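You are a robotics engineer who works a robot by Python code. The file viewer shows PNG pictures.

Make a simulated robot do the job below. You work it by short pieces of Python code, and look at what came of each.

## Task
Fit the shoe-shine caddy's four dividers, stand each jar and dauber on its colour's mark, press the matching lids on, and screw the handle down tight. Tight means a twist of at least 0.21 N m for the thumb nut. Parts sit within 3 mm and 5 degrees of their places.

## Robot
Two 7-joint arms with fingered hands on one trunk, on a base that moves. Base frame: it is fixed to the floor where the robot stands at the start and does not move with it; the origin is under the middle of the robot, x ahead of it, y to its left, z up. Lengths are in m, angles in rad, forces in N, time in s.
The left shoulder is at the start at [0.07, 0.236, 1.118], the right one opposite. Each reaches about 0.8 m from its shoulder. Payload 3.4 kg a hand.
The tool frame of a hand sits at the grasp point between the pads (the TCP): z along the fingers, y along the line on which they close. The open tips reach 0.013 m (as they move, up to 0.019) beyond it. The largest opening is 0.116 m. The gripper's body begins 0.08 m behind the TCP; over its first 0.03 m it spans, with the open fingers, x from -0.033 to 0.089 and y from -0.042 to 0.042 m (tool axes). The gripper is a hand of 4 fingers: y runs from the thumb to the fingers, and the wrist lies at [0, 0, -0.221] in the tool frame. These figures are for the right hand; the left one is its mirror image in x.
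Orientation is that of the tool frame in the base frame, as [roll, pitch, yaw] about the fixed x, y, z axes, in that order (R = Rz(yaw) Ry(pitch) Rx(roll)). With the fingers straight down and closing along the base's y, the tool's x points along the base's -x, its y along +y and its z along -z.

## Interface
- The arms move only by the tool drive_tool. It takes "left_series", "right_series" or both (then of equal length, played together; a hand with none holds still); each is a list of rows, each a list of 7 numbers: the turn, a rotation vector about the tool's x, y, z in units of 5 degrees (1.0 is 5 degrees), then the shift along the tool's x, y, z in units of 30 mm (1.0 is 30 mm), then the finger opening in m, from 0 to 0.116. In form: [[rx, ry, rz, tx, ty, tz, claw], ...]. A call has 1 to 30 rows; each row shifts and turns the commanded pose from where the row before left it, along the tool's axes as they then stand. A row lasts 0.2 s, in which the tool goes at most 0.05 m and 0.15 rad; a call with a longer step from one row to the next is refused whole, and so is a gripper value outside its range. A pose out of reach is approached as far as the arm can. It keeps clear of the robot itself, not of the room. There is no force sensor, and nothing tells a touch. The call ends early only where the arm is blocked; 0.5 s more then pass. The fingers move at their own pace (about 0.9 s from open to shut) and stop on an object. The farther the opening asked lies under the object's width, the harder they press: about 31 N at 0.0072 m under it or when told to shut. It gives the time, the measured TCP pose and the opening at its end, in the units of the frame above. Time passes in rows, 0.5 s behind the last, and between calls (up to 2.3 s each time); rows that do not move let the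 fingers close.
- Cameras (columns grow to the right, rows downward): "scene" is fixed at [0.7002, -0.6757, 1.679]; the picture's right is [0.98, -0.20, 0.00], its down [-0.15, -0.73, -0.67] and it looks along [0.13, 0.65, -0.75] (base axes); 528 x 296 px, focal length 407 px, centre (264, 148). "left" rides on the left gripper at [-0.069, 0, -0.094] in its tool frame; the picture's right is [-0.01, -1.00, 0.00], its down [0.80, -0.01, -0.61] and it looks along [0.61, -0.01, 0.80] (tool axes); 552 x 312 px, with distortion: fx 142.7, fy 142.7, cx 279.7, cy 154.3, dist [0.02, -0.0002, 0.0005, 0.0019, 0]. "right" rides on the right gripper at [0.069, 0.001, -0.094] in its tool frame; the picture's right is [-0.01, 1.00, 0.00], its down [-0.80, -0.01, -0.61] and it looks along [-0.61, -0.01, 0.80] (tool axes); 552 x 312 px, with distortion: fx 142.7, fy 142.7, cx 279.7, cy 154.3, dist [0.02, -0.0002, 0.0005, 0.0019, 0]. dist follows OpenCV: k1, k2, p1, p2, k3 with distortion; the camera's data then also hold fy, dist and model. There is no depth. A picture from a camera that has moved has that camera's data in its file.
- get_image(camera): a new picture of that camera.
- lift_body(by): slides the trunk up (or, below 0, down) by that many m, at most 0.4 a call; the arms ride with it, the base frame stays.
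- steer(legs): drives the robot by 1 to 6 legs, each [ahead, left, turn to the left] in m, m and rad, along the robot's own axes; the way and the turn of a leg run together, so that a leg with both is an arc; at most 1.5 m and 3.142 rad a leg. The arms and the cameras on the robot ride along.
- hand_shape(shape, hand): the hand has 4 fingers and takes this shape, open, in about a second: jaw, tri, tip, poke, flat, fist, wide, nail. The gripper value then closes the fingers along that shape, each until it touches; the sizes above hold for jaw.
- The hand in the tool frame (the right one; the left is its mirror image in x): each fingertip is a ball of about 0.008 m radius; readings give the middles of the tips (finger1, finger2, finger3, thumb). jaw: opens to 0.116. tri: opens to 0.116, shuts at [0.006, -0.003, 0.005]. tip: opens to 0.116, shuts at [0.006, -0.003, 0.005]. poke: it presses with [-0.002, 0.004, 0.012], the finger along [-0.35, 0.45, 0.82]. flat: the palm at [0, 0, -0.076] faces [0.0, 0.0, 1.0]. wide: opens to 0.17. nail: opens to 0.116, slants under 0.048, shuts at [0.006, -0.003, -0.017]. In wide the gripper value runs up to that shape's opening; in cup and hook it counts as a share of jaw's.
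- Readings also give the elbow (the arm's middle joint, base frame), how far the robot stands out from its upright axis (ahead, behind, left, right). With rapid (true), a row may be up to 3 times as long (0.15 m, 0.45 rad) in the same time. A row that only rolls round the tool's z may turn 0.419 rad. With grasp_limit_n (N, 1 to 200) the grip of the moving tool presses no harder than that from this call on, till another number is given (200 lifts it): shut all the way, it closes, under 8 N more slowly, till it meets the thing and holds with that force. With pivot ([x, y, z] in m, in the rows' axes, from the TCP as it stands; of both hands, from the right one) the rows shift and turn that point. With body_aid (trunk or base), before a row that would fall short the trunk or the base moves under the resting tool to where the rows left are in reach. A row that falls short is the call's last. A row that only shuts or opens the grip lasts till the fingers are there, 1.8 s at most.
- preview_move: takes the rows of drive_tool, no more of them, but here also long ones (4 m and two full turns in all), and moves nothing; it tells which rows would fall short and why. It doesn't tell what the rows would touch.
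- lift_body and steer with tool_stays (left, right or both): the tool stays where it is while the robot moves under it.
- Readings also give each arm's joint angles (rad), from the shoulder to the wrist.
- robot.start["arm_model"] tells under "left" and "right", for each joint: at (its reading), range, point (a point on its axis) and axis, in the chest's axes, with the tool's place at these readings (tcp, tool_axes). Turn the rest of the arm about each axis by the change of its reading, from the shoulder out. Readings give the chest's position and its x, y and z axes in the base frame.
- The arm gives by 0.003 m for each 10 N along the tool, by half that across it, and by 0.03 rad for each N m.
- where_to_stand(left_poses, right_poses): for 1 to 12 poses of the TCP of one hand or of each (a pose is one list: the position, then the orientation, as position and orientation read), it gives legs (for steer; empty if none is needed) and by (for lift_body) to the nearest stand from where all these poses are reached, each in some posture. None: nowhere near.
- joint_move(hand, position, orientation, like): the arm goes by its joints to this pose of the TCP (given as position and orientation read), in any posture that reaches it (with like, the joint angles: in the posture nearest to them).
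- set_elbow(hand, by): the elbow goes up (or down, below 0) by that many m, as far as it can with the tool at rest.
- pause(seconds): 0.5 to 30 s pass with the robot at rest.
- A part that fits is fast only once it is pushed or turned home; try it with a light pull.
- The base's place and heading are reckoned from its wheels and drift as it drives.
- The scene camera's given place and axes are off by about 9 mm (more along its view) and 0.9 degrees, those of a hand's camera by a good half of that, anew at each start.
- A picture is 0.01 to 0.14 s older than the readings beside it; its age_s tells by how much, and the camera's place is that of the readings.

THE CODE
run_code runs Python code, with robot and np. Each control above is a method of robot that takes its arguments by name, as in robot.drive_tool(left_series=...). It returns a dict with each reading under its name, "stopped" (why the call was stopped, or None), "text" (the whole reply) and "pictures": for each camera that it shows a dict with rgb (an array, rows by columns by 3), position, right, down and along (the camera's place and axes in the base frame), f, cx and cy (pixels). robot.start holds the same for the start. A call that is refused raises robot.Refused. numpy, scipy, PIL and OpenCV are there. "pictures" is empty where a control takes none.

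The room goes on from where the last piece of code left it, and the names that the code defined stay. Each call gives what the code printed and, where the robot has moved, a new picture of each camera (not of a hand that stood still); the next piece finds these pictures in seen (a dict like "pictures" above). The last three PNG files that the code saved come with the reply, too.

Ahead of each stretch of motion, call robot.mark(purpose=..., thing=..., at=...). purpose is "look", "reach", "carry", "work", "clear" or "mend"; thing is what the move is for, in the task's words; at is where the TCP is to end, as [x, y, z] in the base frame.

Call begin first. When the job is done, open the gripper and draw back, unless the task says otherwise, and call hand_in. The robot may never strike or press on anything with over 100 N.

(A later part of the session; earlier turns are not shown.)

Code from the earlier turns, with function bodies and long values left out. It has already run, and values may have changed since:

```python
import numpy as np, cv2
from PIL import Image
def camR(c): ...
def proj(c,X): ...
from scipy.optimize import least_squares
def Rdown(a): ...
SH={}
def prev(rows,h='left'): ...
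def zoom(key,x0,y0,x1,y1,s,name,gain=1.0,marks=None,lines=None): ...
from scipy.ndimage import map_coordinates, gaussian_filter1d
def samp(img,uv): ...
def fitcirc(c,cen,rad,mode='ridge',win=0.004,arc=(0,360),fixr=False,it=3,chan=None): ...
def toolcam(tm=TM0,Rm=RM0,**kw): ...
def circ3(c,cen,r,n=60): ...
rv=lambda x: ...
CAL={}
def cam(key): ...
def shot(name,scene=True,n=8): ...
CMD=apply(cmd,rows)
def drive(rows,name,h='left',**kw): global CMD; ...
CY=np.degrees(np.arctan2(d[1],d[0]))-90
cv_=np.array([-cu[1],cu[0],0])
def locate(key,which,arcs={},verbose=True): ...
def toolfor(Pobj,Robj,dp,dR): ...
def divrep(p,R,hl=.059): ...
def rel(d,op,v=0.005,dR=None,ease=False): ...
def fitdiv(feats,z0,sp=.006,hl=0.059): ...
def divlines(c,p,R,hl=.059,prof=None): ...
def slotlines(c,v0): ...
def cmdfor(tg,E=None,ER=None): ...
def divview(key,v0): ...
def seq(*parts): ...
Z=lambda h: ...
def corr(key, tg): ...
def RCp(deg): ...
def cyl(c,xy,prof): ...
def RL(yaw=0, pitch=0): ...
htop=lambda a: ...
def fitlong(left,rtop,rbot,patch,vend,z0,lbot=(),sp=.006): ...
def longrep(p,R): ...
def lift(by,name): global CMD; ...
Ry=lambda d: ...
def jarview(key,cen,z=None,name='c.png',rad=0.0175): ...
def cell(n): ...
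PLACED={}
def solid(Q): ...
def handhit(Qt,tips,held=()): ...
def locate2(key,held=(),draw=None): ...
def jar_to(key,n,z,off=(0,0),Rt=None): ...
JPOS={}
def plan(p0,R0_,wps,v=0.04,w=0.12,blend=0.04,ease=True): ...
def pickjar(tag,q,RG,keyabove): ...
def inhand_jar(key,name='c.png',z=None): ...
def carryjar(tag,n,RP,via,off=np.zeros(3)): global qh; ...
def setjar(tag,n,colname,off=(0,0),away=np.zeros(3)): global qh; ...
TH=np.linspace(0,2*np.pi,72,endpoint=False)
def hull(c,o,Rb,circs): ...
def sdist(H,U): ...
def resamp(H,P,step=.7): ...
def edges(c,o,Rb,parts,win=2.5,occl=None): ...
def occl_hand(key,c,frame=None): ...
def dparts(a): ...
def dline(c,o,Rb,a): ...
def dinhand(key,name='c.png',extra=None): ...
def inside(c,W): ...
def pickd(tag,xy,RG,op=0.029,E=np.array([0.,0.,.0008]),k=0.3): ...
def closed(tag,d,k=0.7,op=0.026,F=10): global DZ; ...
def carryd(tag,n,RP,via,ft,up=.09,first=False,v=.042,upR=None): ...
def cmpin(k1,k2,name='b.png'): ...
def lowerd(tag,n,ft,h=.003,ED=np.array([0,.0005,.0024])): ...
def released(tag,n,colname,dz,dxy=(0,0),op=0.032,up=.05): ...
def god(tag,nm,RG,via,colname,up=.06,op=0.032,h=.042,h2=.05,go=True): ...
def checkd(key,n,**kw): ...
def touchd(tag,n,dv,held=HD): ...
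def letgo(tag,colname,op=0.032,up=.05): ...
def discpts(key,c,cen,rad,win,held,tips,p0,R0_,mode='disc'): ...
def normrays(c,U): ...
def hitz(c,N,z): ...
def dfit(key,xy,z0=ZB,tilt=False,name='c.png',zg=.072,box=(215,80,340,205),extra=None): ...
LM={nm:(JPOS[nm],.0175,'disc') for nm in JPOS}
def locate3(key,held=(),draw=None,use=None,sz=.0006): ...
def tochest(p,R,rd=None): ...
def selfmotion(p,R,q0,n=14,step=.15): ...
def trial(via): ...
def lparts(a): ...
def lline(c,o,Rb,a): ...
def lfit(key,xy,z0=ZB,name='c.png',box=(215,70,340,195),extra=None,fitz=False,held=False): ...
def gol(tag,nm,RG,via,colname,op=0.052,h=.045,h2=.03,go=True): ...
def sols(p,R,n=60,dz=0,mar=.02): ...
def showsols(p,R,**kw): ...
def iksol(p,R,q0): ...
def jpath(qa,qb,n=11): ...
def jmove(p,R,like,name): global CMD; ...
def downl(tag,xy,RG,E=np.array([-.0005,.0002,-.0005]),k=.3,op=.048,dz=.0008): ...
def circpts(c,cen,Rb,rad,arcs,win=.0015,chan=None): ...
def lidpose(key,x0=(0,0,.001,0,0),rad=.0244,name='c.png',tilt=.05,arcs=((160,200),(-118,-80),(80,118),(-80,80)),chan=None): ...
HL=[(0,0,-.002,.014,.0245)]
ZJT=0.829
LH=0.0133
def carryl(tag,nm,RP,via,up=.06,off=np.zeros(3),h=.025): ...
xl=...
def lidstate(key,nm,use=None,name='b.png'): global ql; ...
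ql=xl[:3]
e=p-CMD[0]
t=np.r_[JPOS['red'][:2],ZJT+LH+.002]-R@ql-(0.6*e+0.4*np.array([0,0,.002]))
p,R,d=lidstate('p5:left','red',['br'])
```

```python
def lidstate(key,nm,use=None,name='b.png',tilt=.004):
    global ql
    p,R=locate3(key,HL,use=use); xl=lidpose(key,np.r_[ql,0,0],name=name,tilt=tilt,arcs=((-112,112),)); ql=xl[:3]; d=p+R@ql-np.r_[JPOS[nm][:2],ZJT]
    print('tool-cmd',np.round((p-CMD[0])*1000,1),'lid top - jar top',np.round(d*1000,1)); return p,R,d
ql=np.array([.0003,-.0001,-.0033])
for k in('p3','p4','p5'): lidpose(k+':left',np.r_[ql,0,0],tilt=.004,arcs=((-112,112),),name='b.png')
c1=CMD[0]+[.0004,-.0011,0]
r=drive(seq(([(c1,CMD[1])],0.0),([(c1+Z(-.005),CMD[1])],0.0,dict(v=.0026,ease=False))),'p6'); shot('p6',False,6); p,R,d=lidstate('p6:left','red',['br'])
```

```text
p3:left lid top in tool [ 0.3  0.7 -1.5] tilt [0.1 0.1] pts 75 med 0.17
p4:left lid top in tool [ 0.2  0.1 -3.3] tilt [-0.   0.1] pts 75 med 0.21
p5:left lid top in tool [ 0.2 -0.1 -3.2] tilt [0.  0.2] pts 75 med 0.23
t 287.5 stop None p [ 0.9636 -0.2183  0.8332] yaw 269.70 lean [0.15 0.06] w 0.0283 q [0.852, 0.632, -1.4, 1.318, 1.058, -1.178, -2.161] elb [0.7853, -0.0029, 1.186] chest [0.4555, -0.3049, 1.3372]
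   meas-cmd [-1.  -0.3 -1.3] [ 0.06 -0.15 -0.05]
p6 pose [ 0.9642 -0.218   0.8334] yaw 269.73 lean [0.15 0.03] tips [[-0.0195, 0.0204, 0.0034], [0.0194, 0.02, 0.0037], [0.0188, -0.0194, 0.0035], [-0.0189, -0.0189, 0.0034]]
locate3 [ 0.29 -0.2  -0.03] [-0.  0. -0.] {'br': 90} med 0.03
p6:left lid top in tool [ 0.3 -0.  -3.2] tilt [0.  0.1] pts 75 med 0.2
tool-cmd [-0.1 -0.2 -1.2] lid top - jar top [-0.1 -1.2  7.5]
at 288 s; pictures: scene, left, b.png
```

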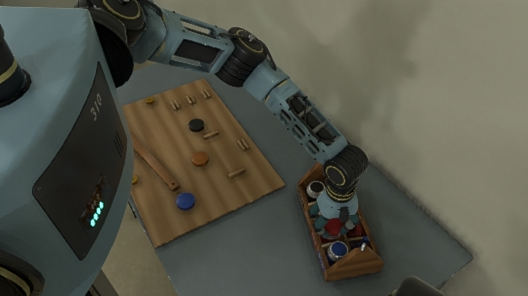

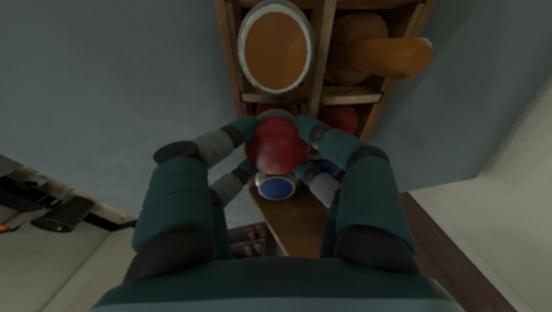

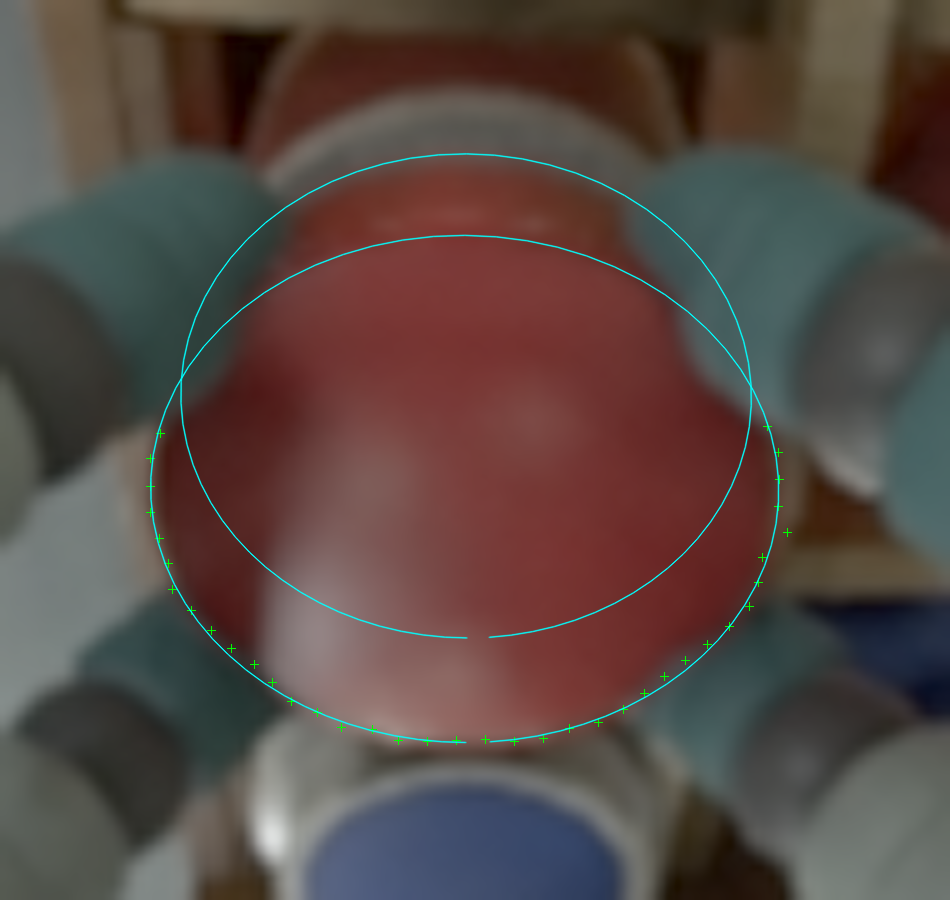

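```python
robot.mark(purpose='work',thing='red lid',at=np.r_[JPOS['red'][:2],.828].tolist())
r=drive(seq(([(CMD[0]+[0,.0005,-.007],CMD[1])],0.0,dict(v=.0024,ease=False))),'p7'); shot('p7',False,6); p,R,d=lidstate('p7:left','red',['br'])
```

```text
t 288.8 stop None p [ 0.9655 -0.218   0.8277] yaw 269.70 lean [0.15 0.06] w 0.0283 q [0.845, 0.621, -1.401, 1.295, 1.056, -1.164, -2.171] elb [0.7856, -0.0021, 1.1819] chest [0.4554, -0.305, 1.3372]
   meas-cmd [ 0.9 -0.5  0.2] [ 0.06 -0.15 -0.05]
p7 pose [ 0.9651 -0.2177  0.8276] yaw 269.68 lean [0.13 0.06] tips [[-0.0195, 0.0204, 0.0034], [0.0194, 0.02, 0.0037], [0.0188, -0.0194, 0.0035], [-0.0189, -0.0189, 0.0034]]
locate3 [-0.58  0.4  -0.55] [-0.01 -0.    0.  ] {'br': 90} med 0.04
p7:left lid top in tool [ 0.3 -0.1 -3.4] tilt [0.  0.2] pts 75 med 0.19
tool-cmd [-0.   0.3 -0.5] lid top - jar top [ 0.  -0.2  1.5]
at 289 s; pictures: scene, left, b.png
```

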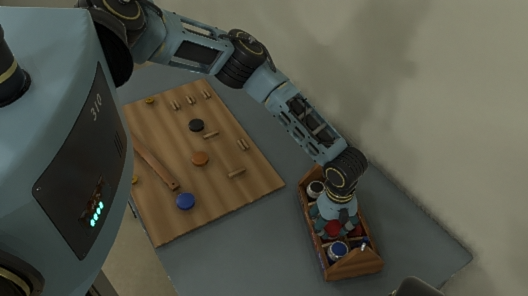

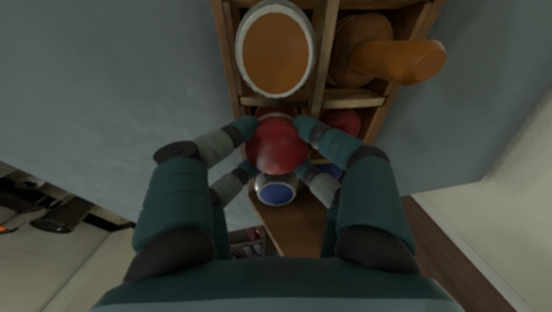

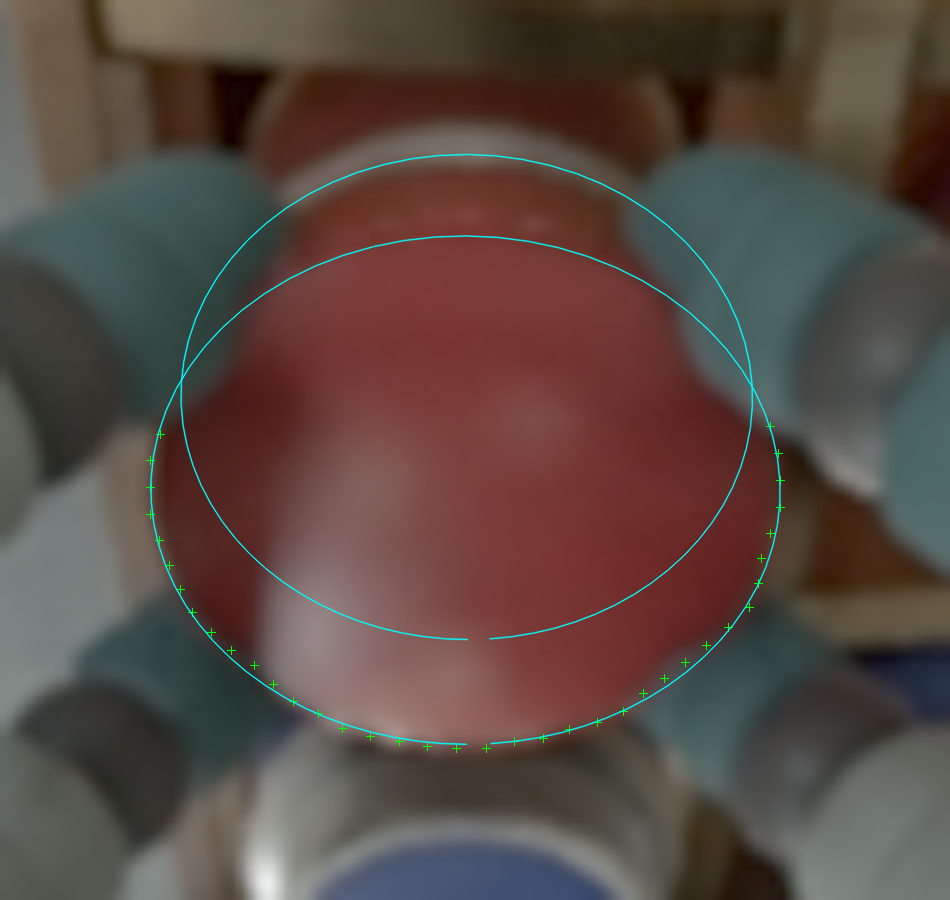

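```python
r=drive(seq(([(CMD[0]+[0,0,-.006],CMD[1])],0.0,dict(v=.002,ease=False))),'p8'); shot('p8',False,6); p,R,d=lidstate('p8:left','red',['br'])
```

```text
t 290.0 stop None p [ 0.9646 -0.2183  0.8256] yaw 269.70 lean [0.26 0.06] w 0.0283 q [0.843, 0.613, -1.4, 1.276, 1.058, -1.159, -2.18] elb [0.7859, -0.0061, 1.1813] chest [0.4537, -0.3055, 1.3376]
   meas-cmd [ 0.  -0.8  4.1] [ 0.06 -0.26 -0.05]
p8 pose [ 0.9648 -0.2183  0.8263] yaw 269.71 lean [ 0.25 -0.04] tips [[-0.0195, 0.0204, 0.0034], [0.0194, 0.02, 0.0037], [0.0188, -0.0194, 0.0035], [-0.0189, -0.0189, 0.0034]]
locate3 [-0.18  0.42 -0.75] [-0.02 -0.    0.  ] {'br': 90} med 0.05
p8:left lid top in tool [ 0.4 -0.1 -3.8] tilt [-0.   0.2] pts 75 med 0.19
tool-cmd [ 0.1 -0.3  4.1] lid top - jar top [ 0.1 -0.9  0.4]
at 290 s; pictures: scene, b.png
```

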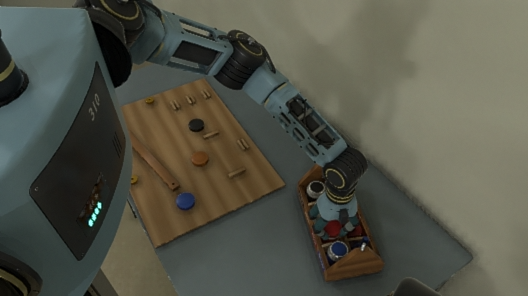

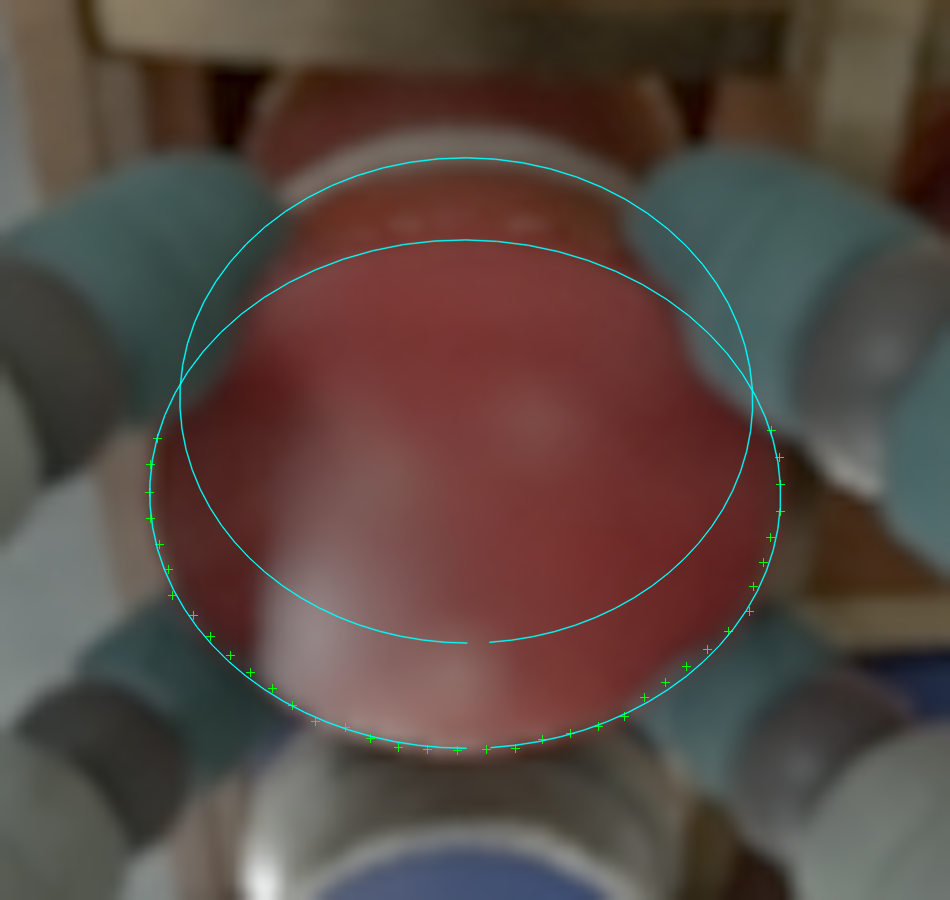

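```python
r=drive(seq(([(CMD[0]+[0,0,-.003],CMD[1])],0.0,dict(v=.002,ease=False))),'p9'); shot('p9',False,4); p,R,d=lidstate('p9:left','red',['br'])
r=drive(seq(([(CMD[0]+[0,0,.015],CMD[1])],0.0,dict(v=.004,ease=False))),'p10'); shot('p10',False,6); p,R,d=lidstate('p10:left','red',['br'])
def side(keys,name='c.png',box=(225,85,330,200),s=6):
    Image.fromarray(np.hstack([zoom(k+':left',*box,s,name,1.6) for k in keys])).save(name)
side(['p6','p9','p10'],s=5)
```

```text
t 291.1 stop None p [ 0.9647 -0.2185  0.8254] yaw 269.82 lean [0.26 0.06] w 0.0283 q [0.843, 0.607, -1.4, 1.271, 1.058, -1.159, -2.18] elb [0.7873, -0.0082, 1.1796] chest [0.4535, -0.3053, 1.3382]
   meas-cmd [ 0.1 -1.   6.9] [ 0.06 -0.26  0.06]
p9 pose [ 0.9649 -0.2184  0.8262] yaw 269.79 lean [ 0.27 -0.02] tips [[-0.0195, 0.0204, 0.0034], [0.0196, 0.0202, 0.0028], [0.0188, -0.0194, 0.0035], [-0.0189, -0.0189, 0.0034]]
locate3 [-0.18  0.46 -0.75] [-0.02 -0.    0.  ] {'br': 90} med 0.04
p9:left lid top in tool [ 0.4 -0.1 -4. ] tilt [-0.   0.2] pts 75 med 0.16
tool-cmd [ 0.2 -0.5  6.9] lid top - jar top [ 0.2 -1.   0.4]
t 292.5 stop None p [ 0.9639 -0.2178  0.8347] yaw 269.82 lean [0.15 0.06] w 0.0282 q [0.871, 0.637, -1.429, 1.321, 1.075, -1.166, -2.154] elb [0.7898, 0.0008, 1.188] chest [0.4573, -0.3049, 1.3379]
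   meas-cmd [-0.7 -0.3  1.2] [ 0.06 -0.15  0.06]
p10 pose [ 0.9644 -0.217   0.8345] yaw 269.76 lean [0.16 0.04] tips [[-0.0195, 0.0204, 0.0034], [0.0195, 0.02, 0.0039], [0.0188, -0.0194, 0.0035], [-0.0189, -0.0198, 0.0039]]
locate3 [ 0.37 -0.1  -0.78] [-0.02 -0.   -0.  ] {'br': 90} med 0.05
p10:left lid top in tool [ 0.3 -0.1 -3.3] tilt [-0.   0.2] pts 75 med 0.22
tool-cmd [0.1 0.4 0.2] lid top - jar top [ 0.2 -0.1  8. ]
at 293 s; pictures: scene, left, b.png, c.png
```

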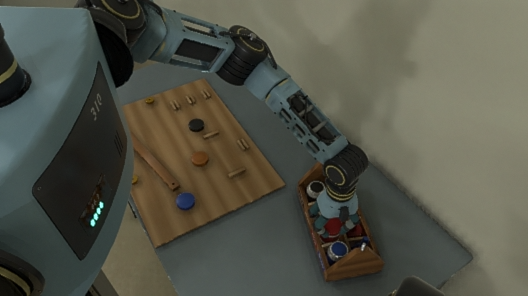

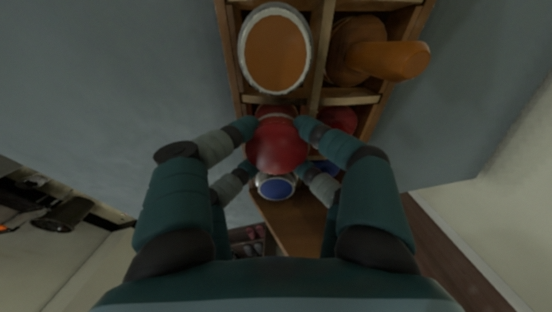

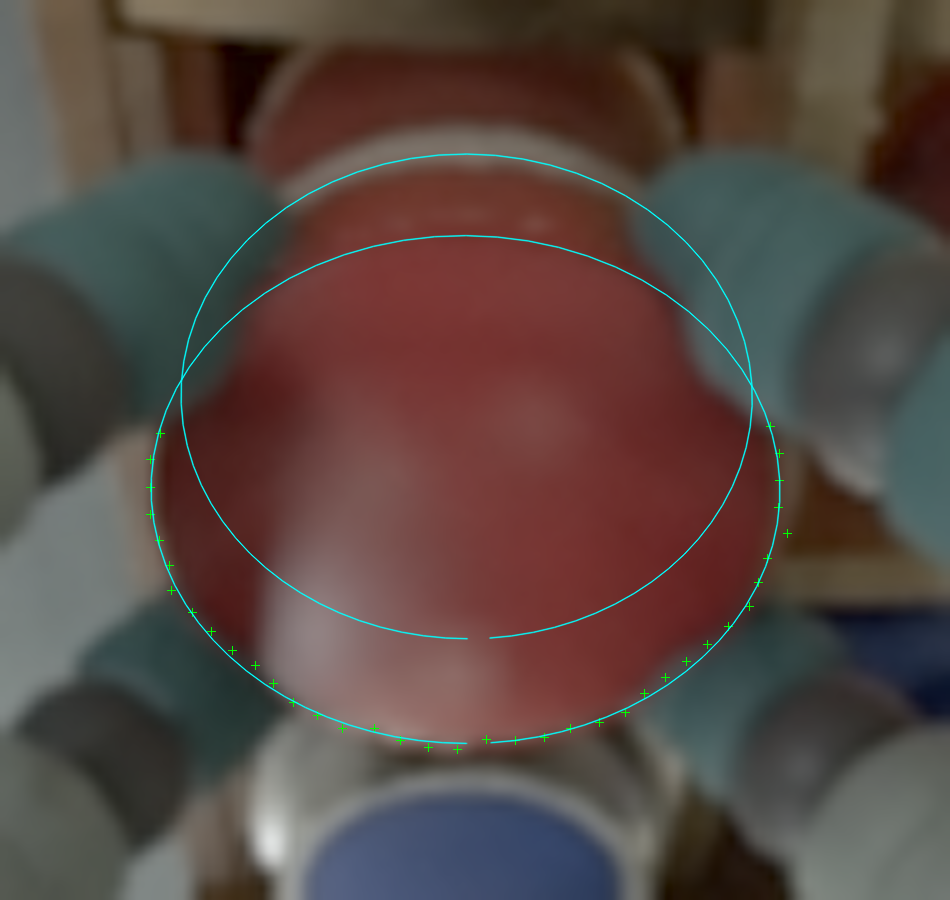

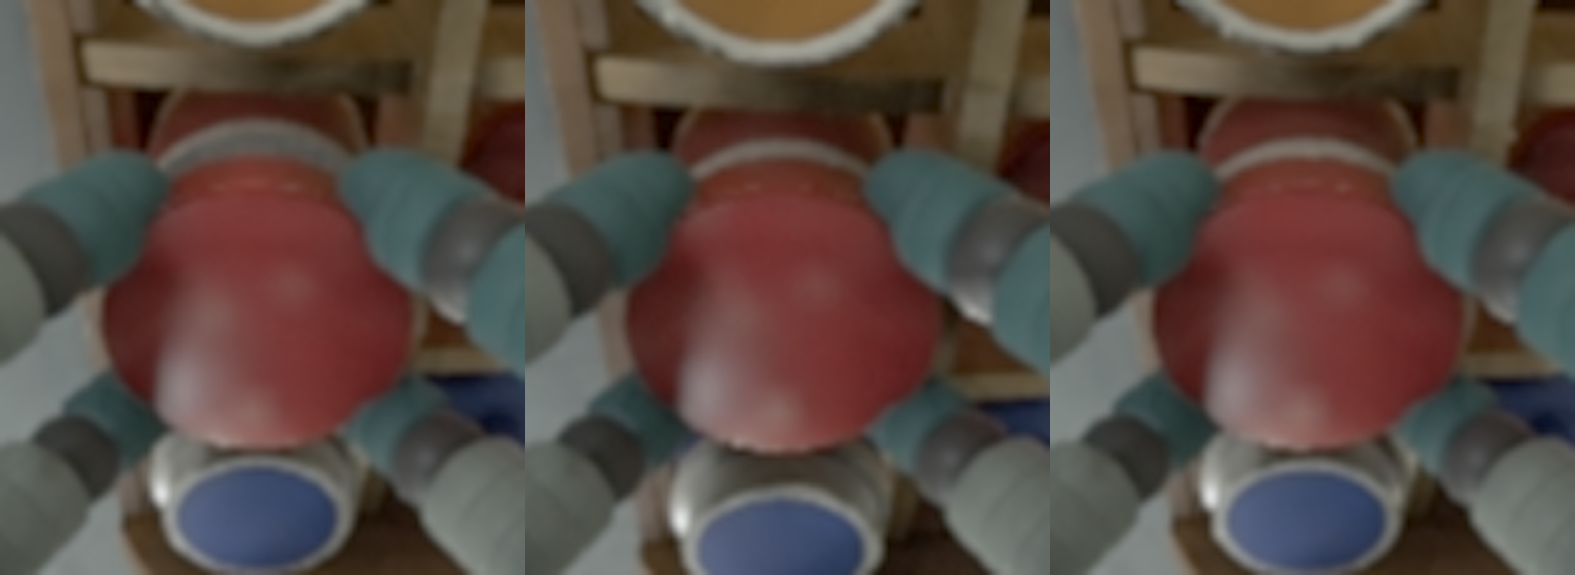

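```python
def backdown(tag,nm,dz,use,dxy=(0,0)):
    r=drive(seq(([(CMD[0]+np.r_[dxy,dz],CMD[1])],0.0,dict(v=.004,ease=False))),tag+'11'); shot(tag+'11',False,5); p,R,d=lidstate(tag+'11:left',nm,use)
    o=(p+R@ql-cell('j'+nm))[:2]; print('off mark',np.round(o*1000,1)); return o,d
def freel(tag,nm,colname,away=np.zeros(3),op=.043,up=.055):
    robot.mark(purpose='clear',thing=colname+' lid',at=(CMD[0]+Z(up)).tolist())
    r=drive(seq(('grip',op),([(CMD[0]+.3*away+Z(.012),CMD[1]),(CMD[0]+away+Z(up),CMD[1])],op,dict(v=.018,ease=False,blend=.005))),tag+'12'); shot(tag+'12',True,6)
o,d=backdown('p','red',-.0072,['br'])
if np.linalg.norm(o)<.0016 and d[2]<.002:
    freel('p','red','red'); del LM['red']; PLACED['jred']=[(0.77,0.8305,0.0245)]; p,R=locate3('p12:left',[],'a.png')
    for z in(.829,.831): print(fitcirc(cam('p12:left'),np.r_[JPOS['red'][:2],z],.0244,'edge',win=.002,arc=(160,380)))
    zoom('p12:left',215,70,340,195,7,'c.png',1.5,lines=[circ3(cam('p12:left'),np.r_[JPOS['red'][:2],.8295],.0244)])
```

```text
t 293.6 stop None p [ 0.9653 -0.2163  0.8258] yaw 269.70 lean [0.15 0.06] w 0.0282 q [0.86, 0.621, -1.431, 1.29, 1.072, -1.15, -2.164] elb [0.7898, -0.0057, 1.1858] chest [0.4571, -0.3049, 1.3379]
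   meas-cmd [ 0.7  1.2 -0.5] [ 0.06 -0.15 -0.05]
p11 pose [ 0.9651 -0.2166  0.8259] yaw 269.66 lean [0.13 0.02] tips [[-0.0195, 0.0204, 0.0034], [0.0195, 0.02, 0.0039], [0.0188, -0.0194, 0.0035], [-0.0189, -0.0198, 0.0039]]
locate3 [-0.28 -0.64  0.04] [0. 0. 0.] {'br': 90} med 0.04
p11:left lid top in tool [ 0.1 -0.1 -3.5] tilt [-0.1  0.2] pts 75 med 0.18
tool-cmd [ 0.2  0.3 -0.4] lid top - jar top [ 0.3 -0.   0.4]
off mark [0.6 0. ]
t 295.7 stop None p [ 0.9651 -0.2181  0.8838] yaw 269.70 lean [0.26 0.06] w 0.0428 q [0.923, 0.716, -1.393, 1.48, 1.098, -1.274, -2.108] elb [0.7943, 0.0153, 1.2051] chest [0.457, -0.3048, 1.3379]
   meas-cmd [ 0.5 -0.6  2.5] [ 0.06 -0.26 -0.05]
p12 pose [ 0.9643 -0.2177  0.8836] yaw 269.71 lean [0.25 0.03] tips [[-0.0187, 0.0295, 0.0054], [0.0193, 0.0286, 0.0051], [0.0191, -0.0298, 0.0048], [-0.0175, -0.0304, 0.005]]
locate3 [ 1.04  0.12 -0.01] [-0.11 -0.    0.11] {'br': 90, 'blu': 90} med 0.23
(array([ 0.9646, -0.2177,  0.829 ]), np.float64(0.025153504992479446), 0.00018389150960636778, 37)
(array([ 0.9647, -0.2168,  0.831 ]), np.float64(0.02481086719274314), 0.00017818889168571064, 37)
at 296 s; pictures: scene, left, b.png, a.png, c.png
```

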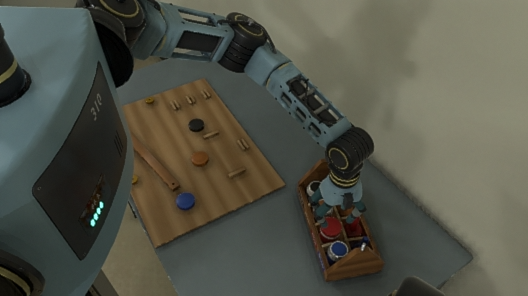

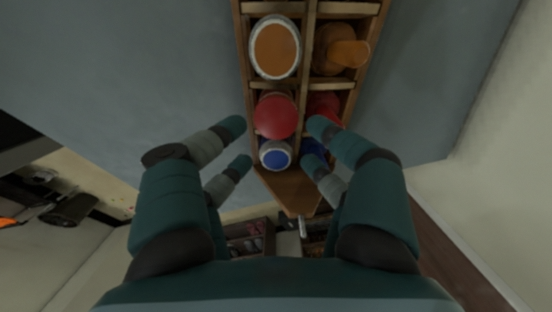

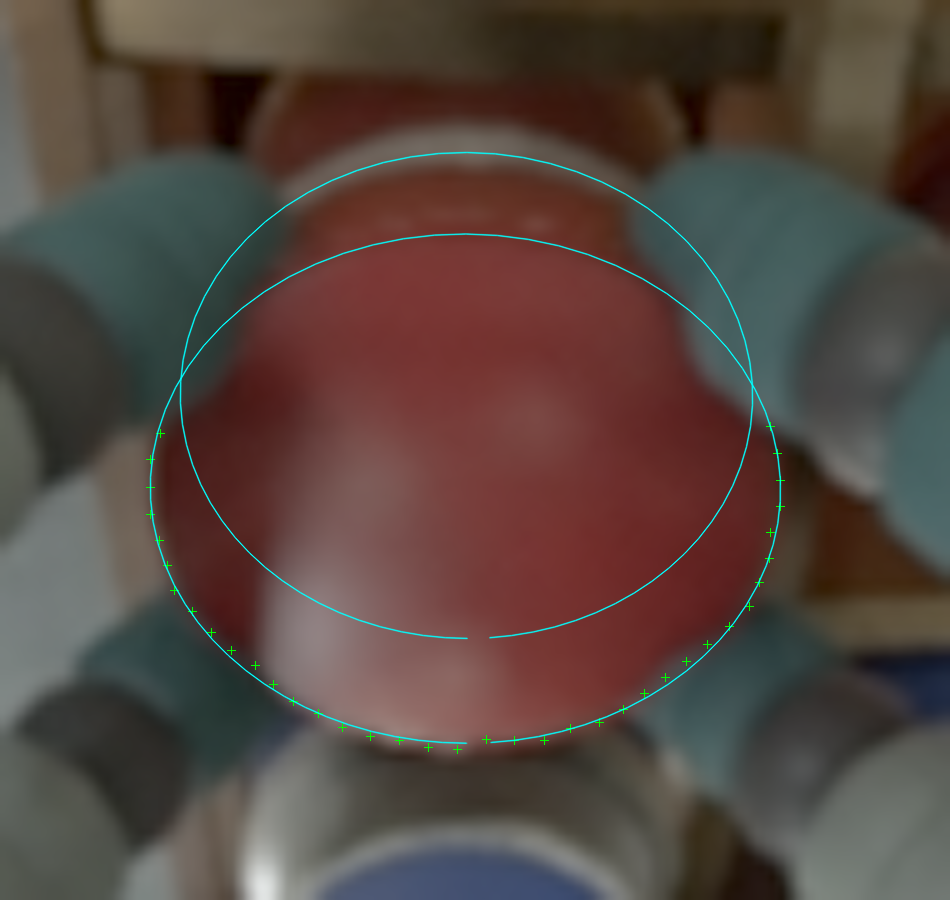

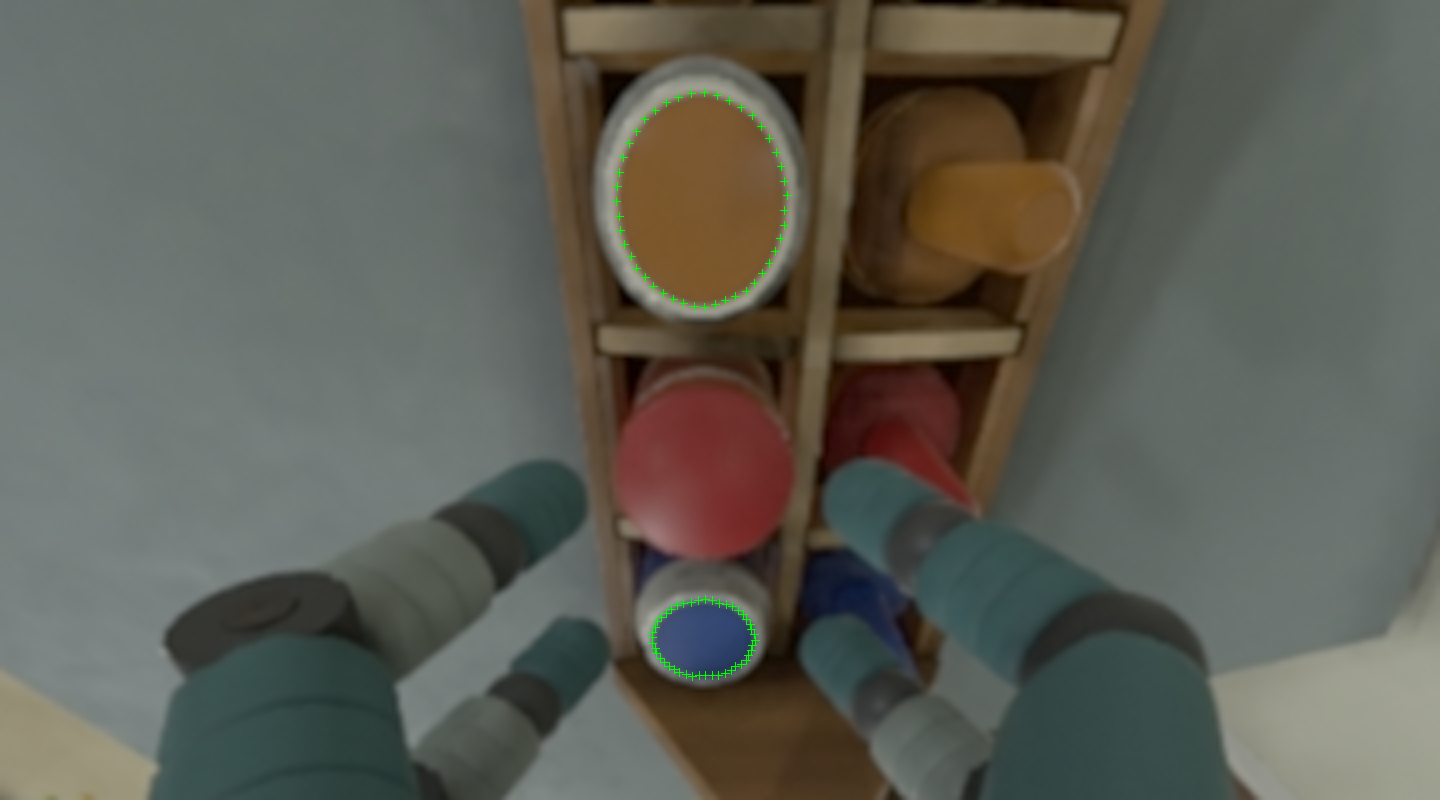

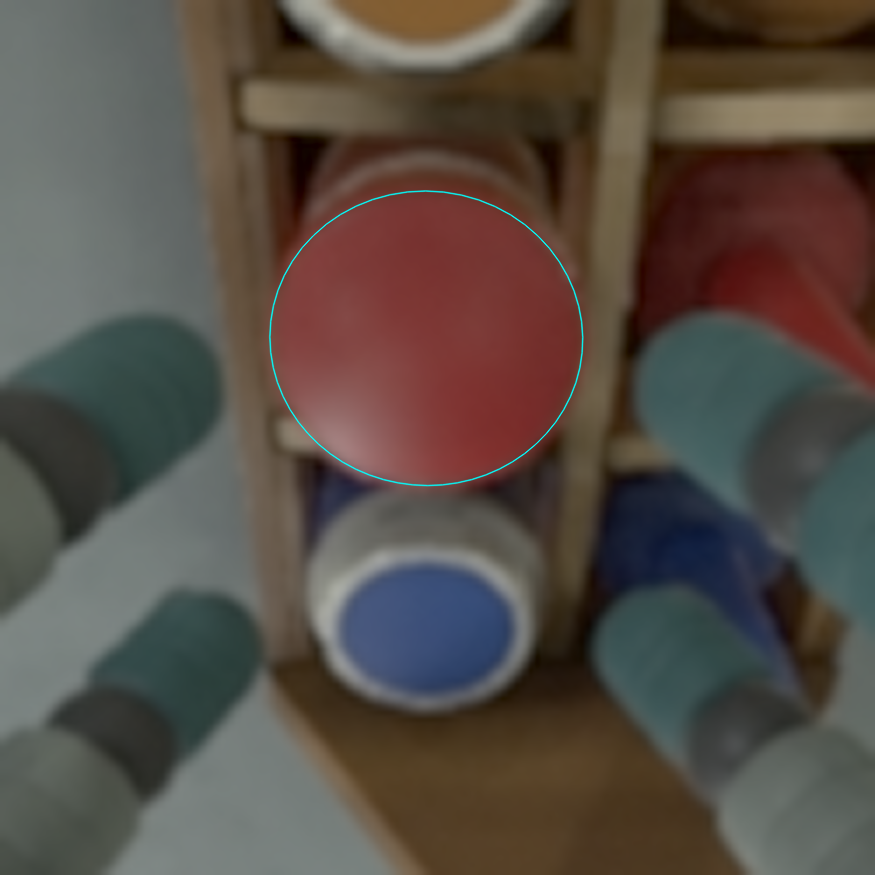

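```python
AL=np.array([.0244,.0125,.0130,.0242])
JPOS['red']=np.array([0.9647,-0.2171,0.8283]); LM['lred']=(np.array([0.9647,-0.2171,0.8305]),.0247,'edge')
RG=Rdown(272)@Ry(1.5)
xy=gol('q','blu',RG,[(np.array([0.92,-0.19,0.915]),CMD[1]),(np.array([0.74,-0.08,0.885]),Rdown(271)@Ry(1))],'blue',h=.042,h2=.02)
```

```text
13
preview: every row is in reach
left fingertips at the last pose, as now bent (base frame): [[0.597, -0.021, 0.819], [0.599, -0.059, 0.82], [0.658, -0.057, 0.82], [0.657, -0.02, 0.819]]
t 298.8 stop None p [ 0.6238 -0.0372  0.8251] yaw 271.76 lean [-0.4  -1.22] w 0.0511 q [0.26, 1.449, -1.731, 2.257, 0.141, -0.789, -1.372] elb [0.6531, 0.1649, 1.2739] chest [0.4548, -0.3044, 1.3371]
   meas-cmd [-3.7  1.7  0.7] [ 0.18  0.14 -0.05]
q1 pose [ 0.6247 -0.0374  0.8254] yaw 271.78 lean [-0.39 -1.21] tips [[-0.0192, 0.0335, 0.005], [0.019, 0.0347, 0.0051], [0.019, -0.0332, 0.0055], [-0.0182, -0.0342, 0.0055]]
lid [ 0.6275 -0.0375  0.7666] pts 209 med 0.3
at 299 s; pictures: scene, left, c.png
```

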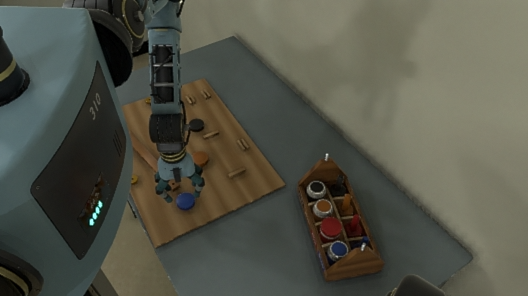

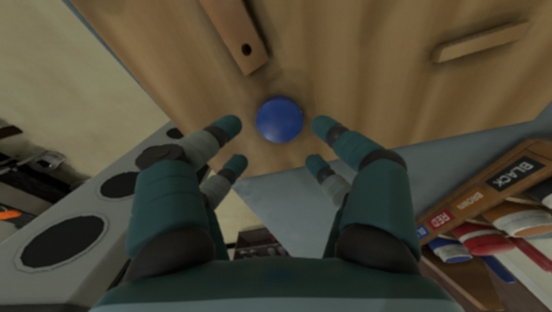

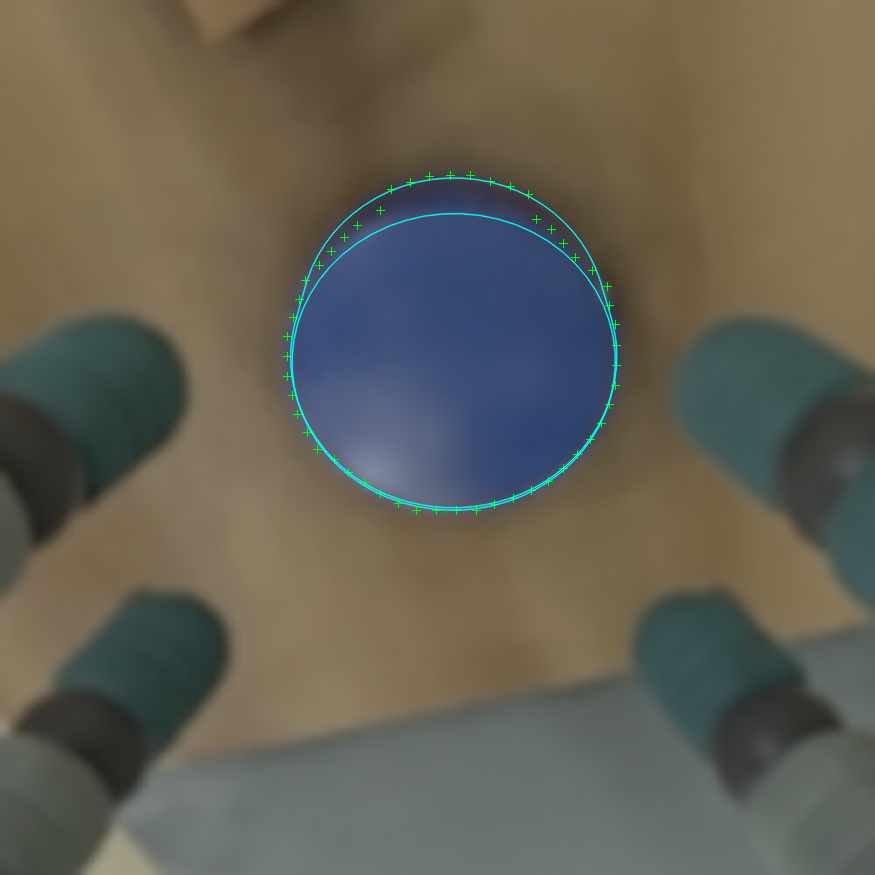

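```python
def gripl(tag,tilt=0.):
    global ql
    r=drive(seq(('grip',0.0)),tag+'3',grasp_limit_n=20); shot(tag+'3',False,6); xl=lidpose(tag+'3:left',(0,0,-.001,0,-np.radians(tilt)),name='c.png',tilt=.02); ql=xl[:3]; return xl
q2,d=downl('q',xy,RG,E=np.array([-.0005,0,-.0002]),dz=.0005)
if np.linalg.norm(d[:2])<.0025 and abs(d[2])<.002: xl=gripl('q',1.5)
```

```text
t 300.3 stop None p [ 0.6276 -0.0377  0.7814] yaw 271.88 lean [-0.04 -1.61] w 0.0484 q [0.312, 1.319, -1.806, 2.077, 0.112, -0.721, -1.318] elb [0.6638, 0.152, 1.2452] chest [0.4546, -0.3044, 1.3373]
   meas-cmd [-1.   0.3 -0.5] [ 0.08  0.23 -0.16]
q2 pose [ 0.6281 -0.0373  0.782 ] yaw 271.80 lean [-0.05 -1.69] tips [[-0.0193, 0.032, 0.0034], [0.0189, 0.0316, 0.0035], [0.0196, -0.0324, 0.0052], [-0.0178, -0.0319, 0.0042]]
lid [ 0.6276 -0.0382  0.7666] pts 238 med 0.27
lid-tool [1.  0.5 0.4]
t 301.2 stop None p [ 0.6276 -0.0379  0.7818] yaw 271.88 lean [-0.04 -1.61] w 0.0332 q [0.312, 1.319, -1.806, 2.079, 0.112, -0.723, -1.318] elb [0.6618, 0.1513, 1.2423] chest [0.4546, -0.3046, 1.3373]
   meas-cmd [-1.   0.1 -0.1] [ 0.08  0.23 -0.16]
q3 pose [ 0.6281 -0.0374  0.7824] yaw 271.79 lean [-0.05 -1.67] tips [[-0.0188, 0.0262, 0.0046], [0.0193, 0.0253, 0.0052], [0.0189, -0.0252, 0.0049], [-0.0173, -0.0249, 0.0043]]
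q3:left lid top in tool [0.1 0.2 1.6] tilt [ 0.1 -1.8] pts 94 med 0.18
at 301 s; pictures: scene, left, b.png, a.png, c.png
```

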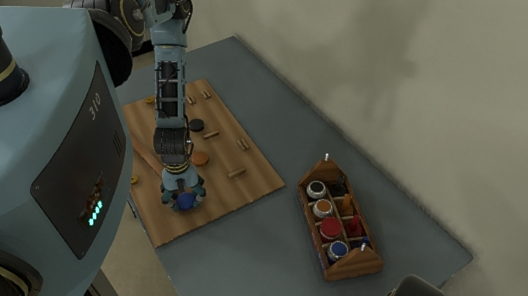

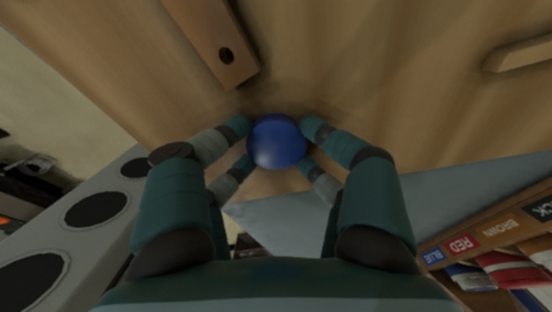

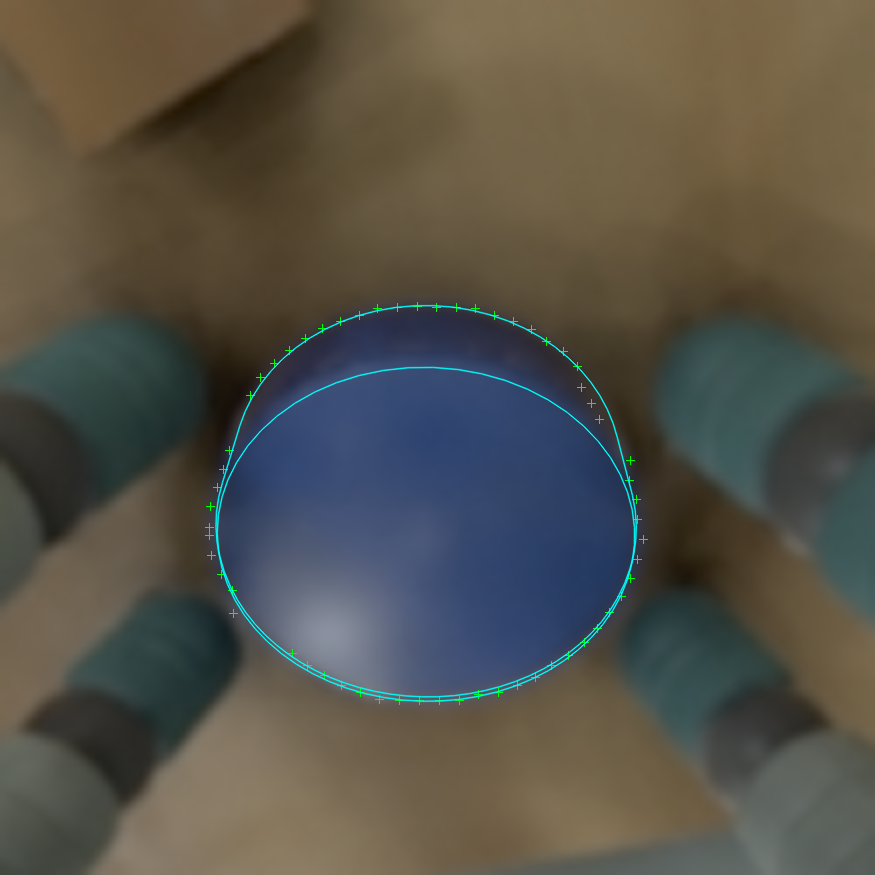

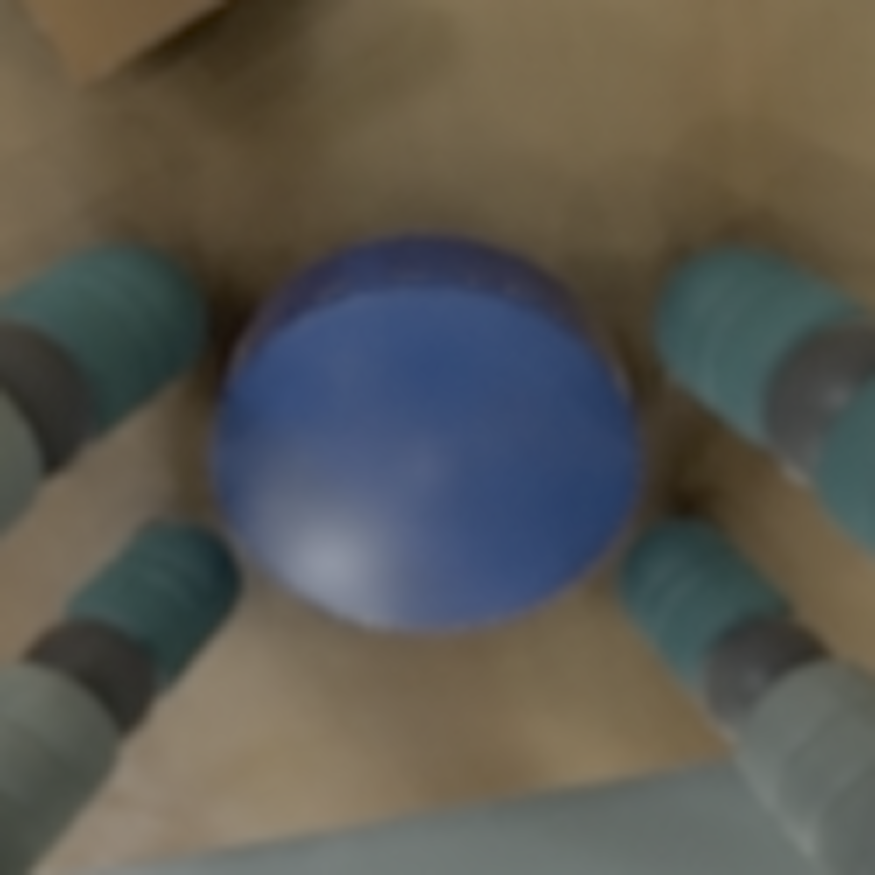

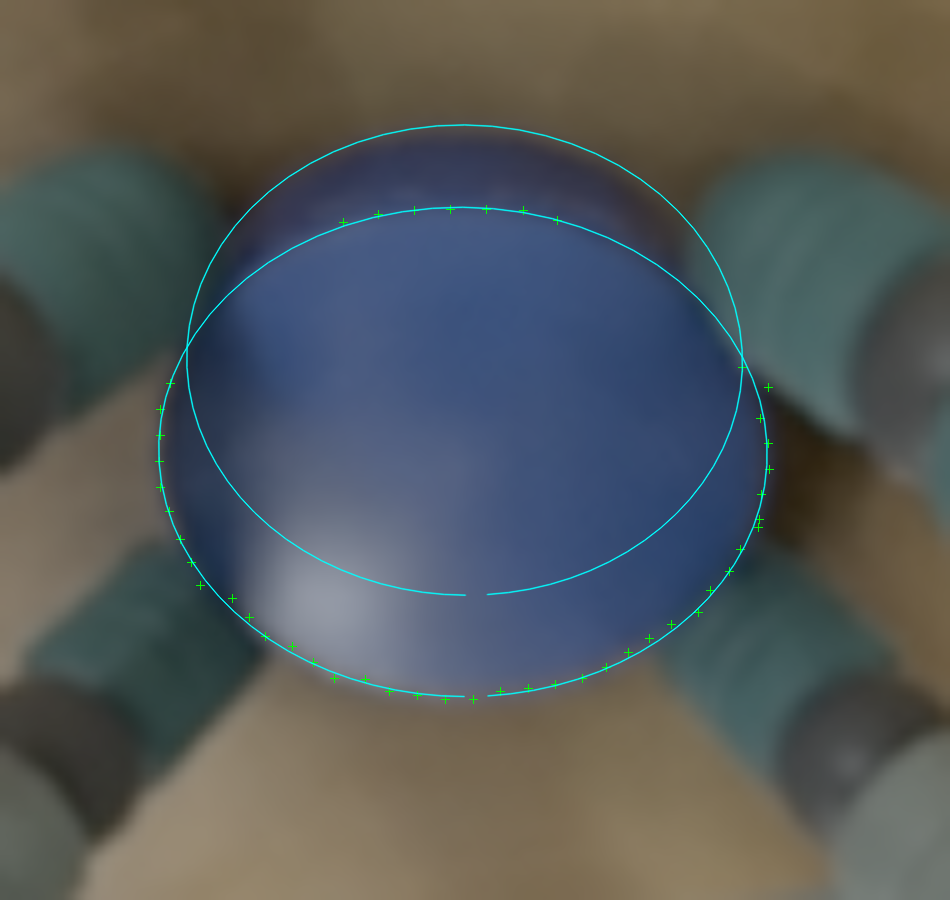

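```python
LH=.012
robot.mark(purpose='carry',thing='blue lid',at=np.r_[JPOS['blu'][:2],.829].tolist())
RP=Rdown(CY+270)@Ry(1.5)
if carryl('q','blu',RP,[(np.array([0.75,-0.11,0.885]),Rdown(271)@Ry(1.5)),(np.array([0.89,-0.24,0.912]),RP)],off=.002*cv_,h=.028):
    p,R=locate3('q4:left',HL,'a.png'); xl=lidpose('q4:left',np.r_[ql,0,-.026],name='b.png',tilt=.02); print((p-CMD[0])*1000,'lid-jar',np.round((p+R@xl[:3]-np.r_[JPOS['blu'][:2],ZJT])*1000,1))
```

```text
17
preview: every row is in reach
left fingertips at the last pose, as now bent (base frame): [[0.938, -0.254, 0.864], [0.939, -0.292, 0.865], [0.989, -0.292, 0.865], [0.989, -0.255, 0.864]]
t 305.9 stop None p [ 0.9646 -0.2727  0.8686] yaw 269.76 lean [ 0.08 -1.49] w 0.0315 q [0.922, 0.546, -1.396, 1.346, 1.073, -1.26, -2.077] elb [0.7996, -0.0309, 1.1921] chest [0.456, -0.3062, 1.3356]
   meas-cmd [ 0.2  0.6 -1. ] [ 0.01 -0.09  0.01]
q4 pose [ 0.9649 -0.2727  0.8687] yaw 269.77 lean [ 0.09 -1.47] tips [[-0.0192, 0.0227, 0.0045], [0.0196, 0.0194, 0.0036], [0.019, -0.0197, 0.004], [-0.0197, -0.0231, 0.0026]]
locate3 [-0.46 -0.87  1.07] [0.02 0.   0.  ] {'lred': 90} med 0.14
q4:left lid top in tool [-1.3 -0.2 -1. ] tilt [ 1.6 -0.7] pts 94 med 0.18
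[ 0.0828 -0.2751  0.1941] lid-jar [ 0.5  3.2 41.8]
at 306 s; pictures: scene, left, a.png, b.png
```

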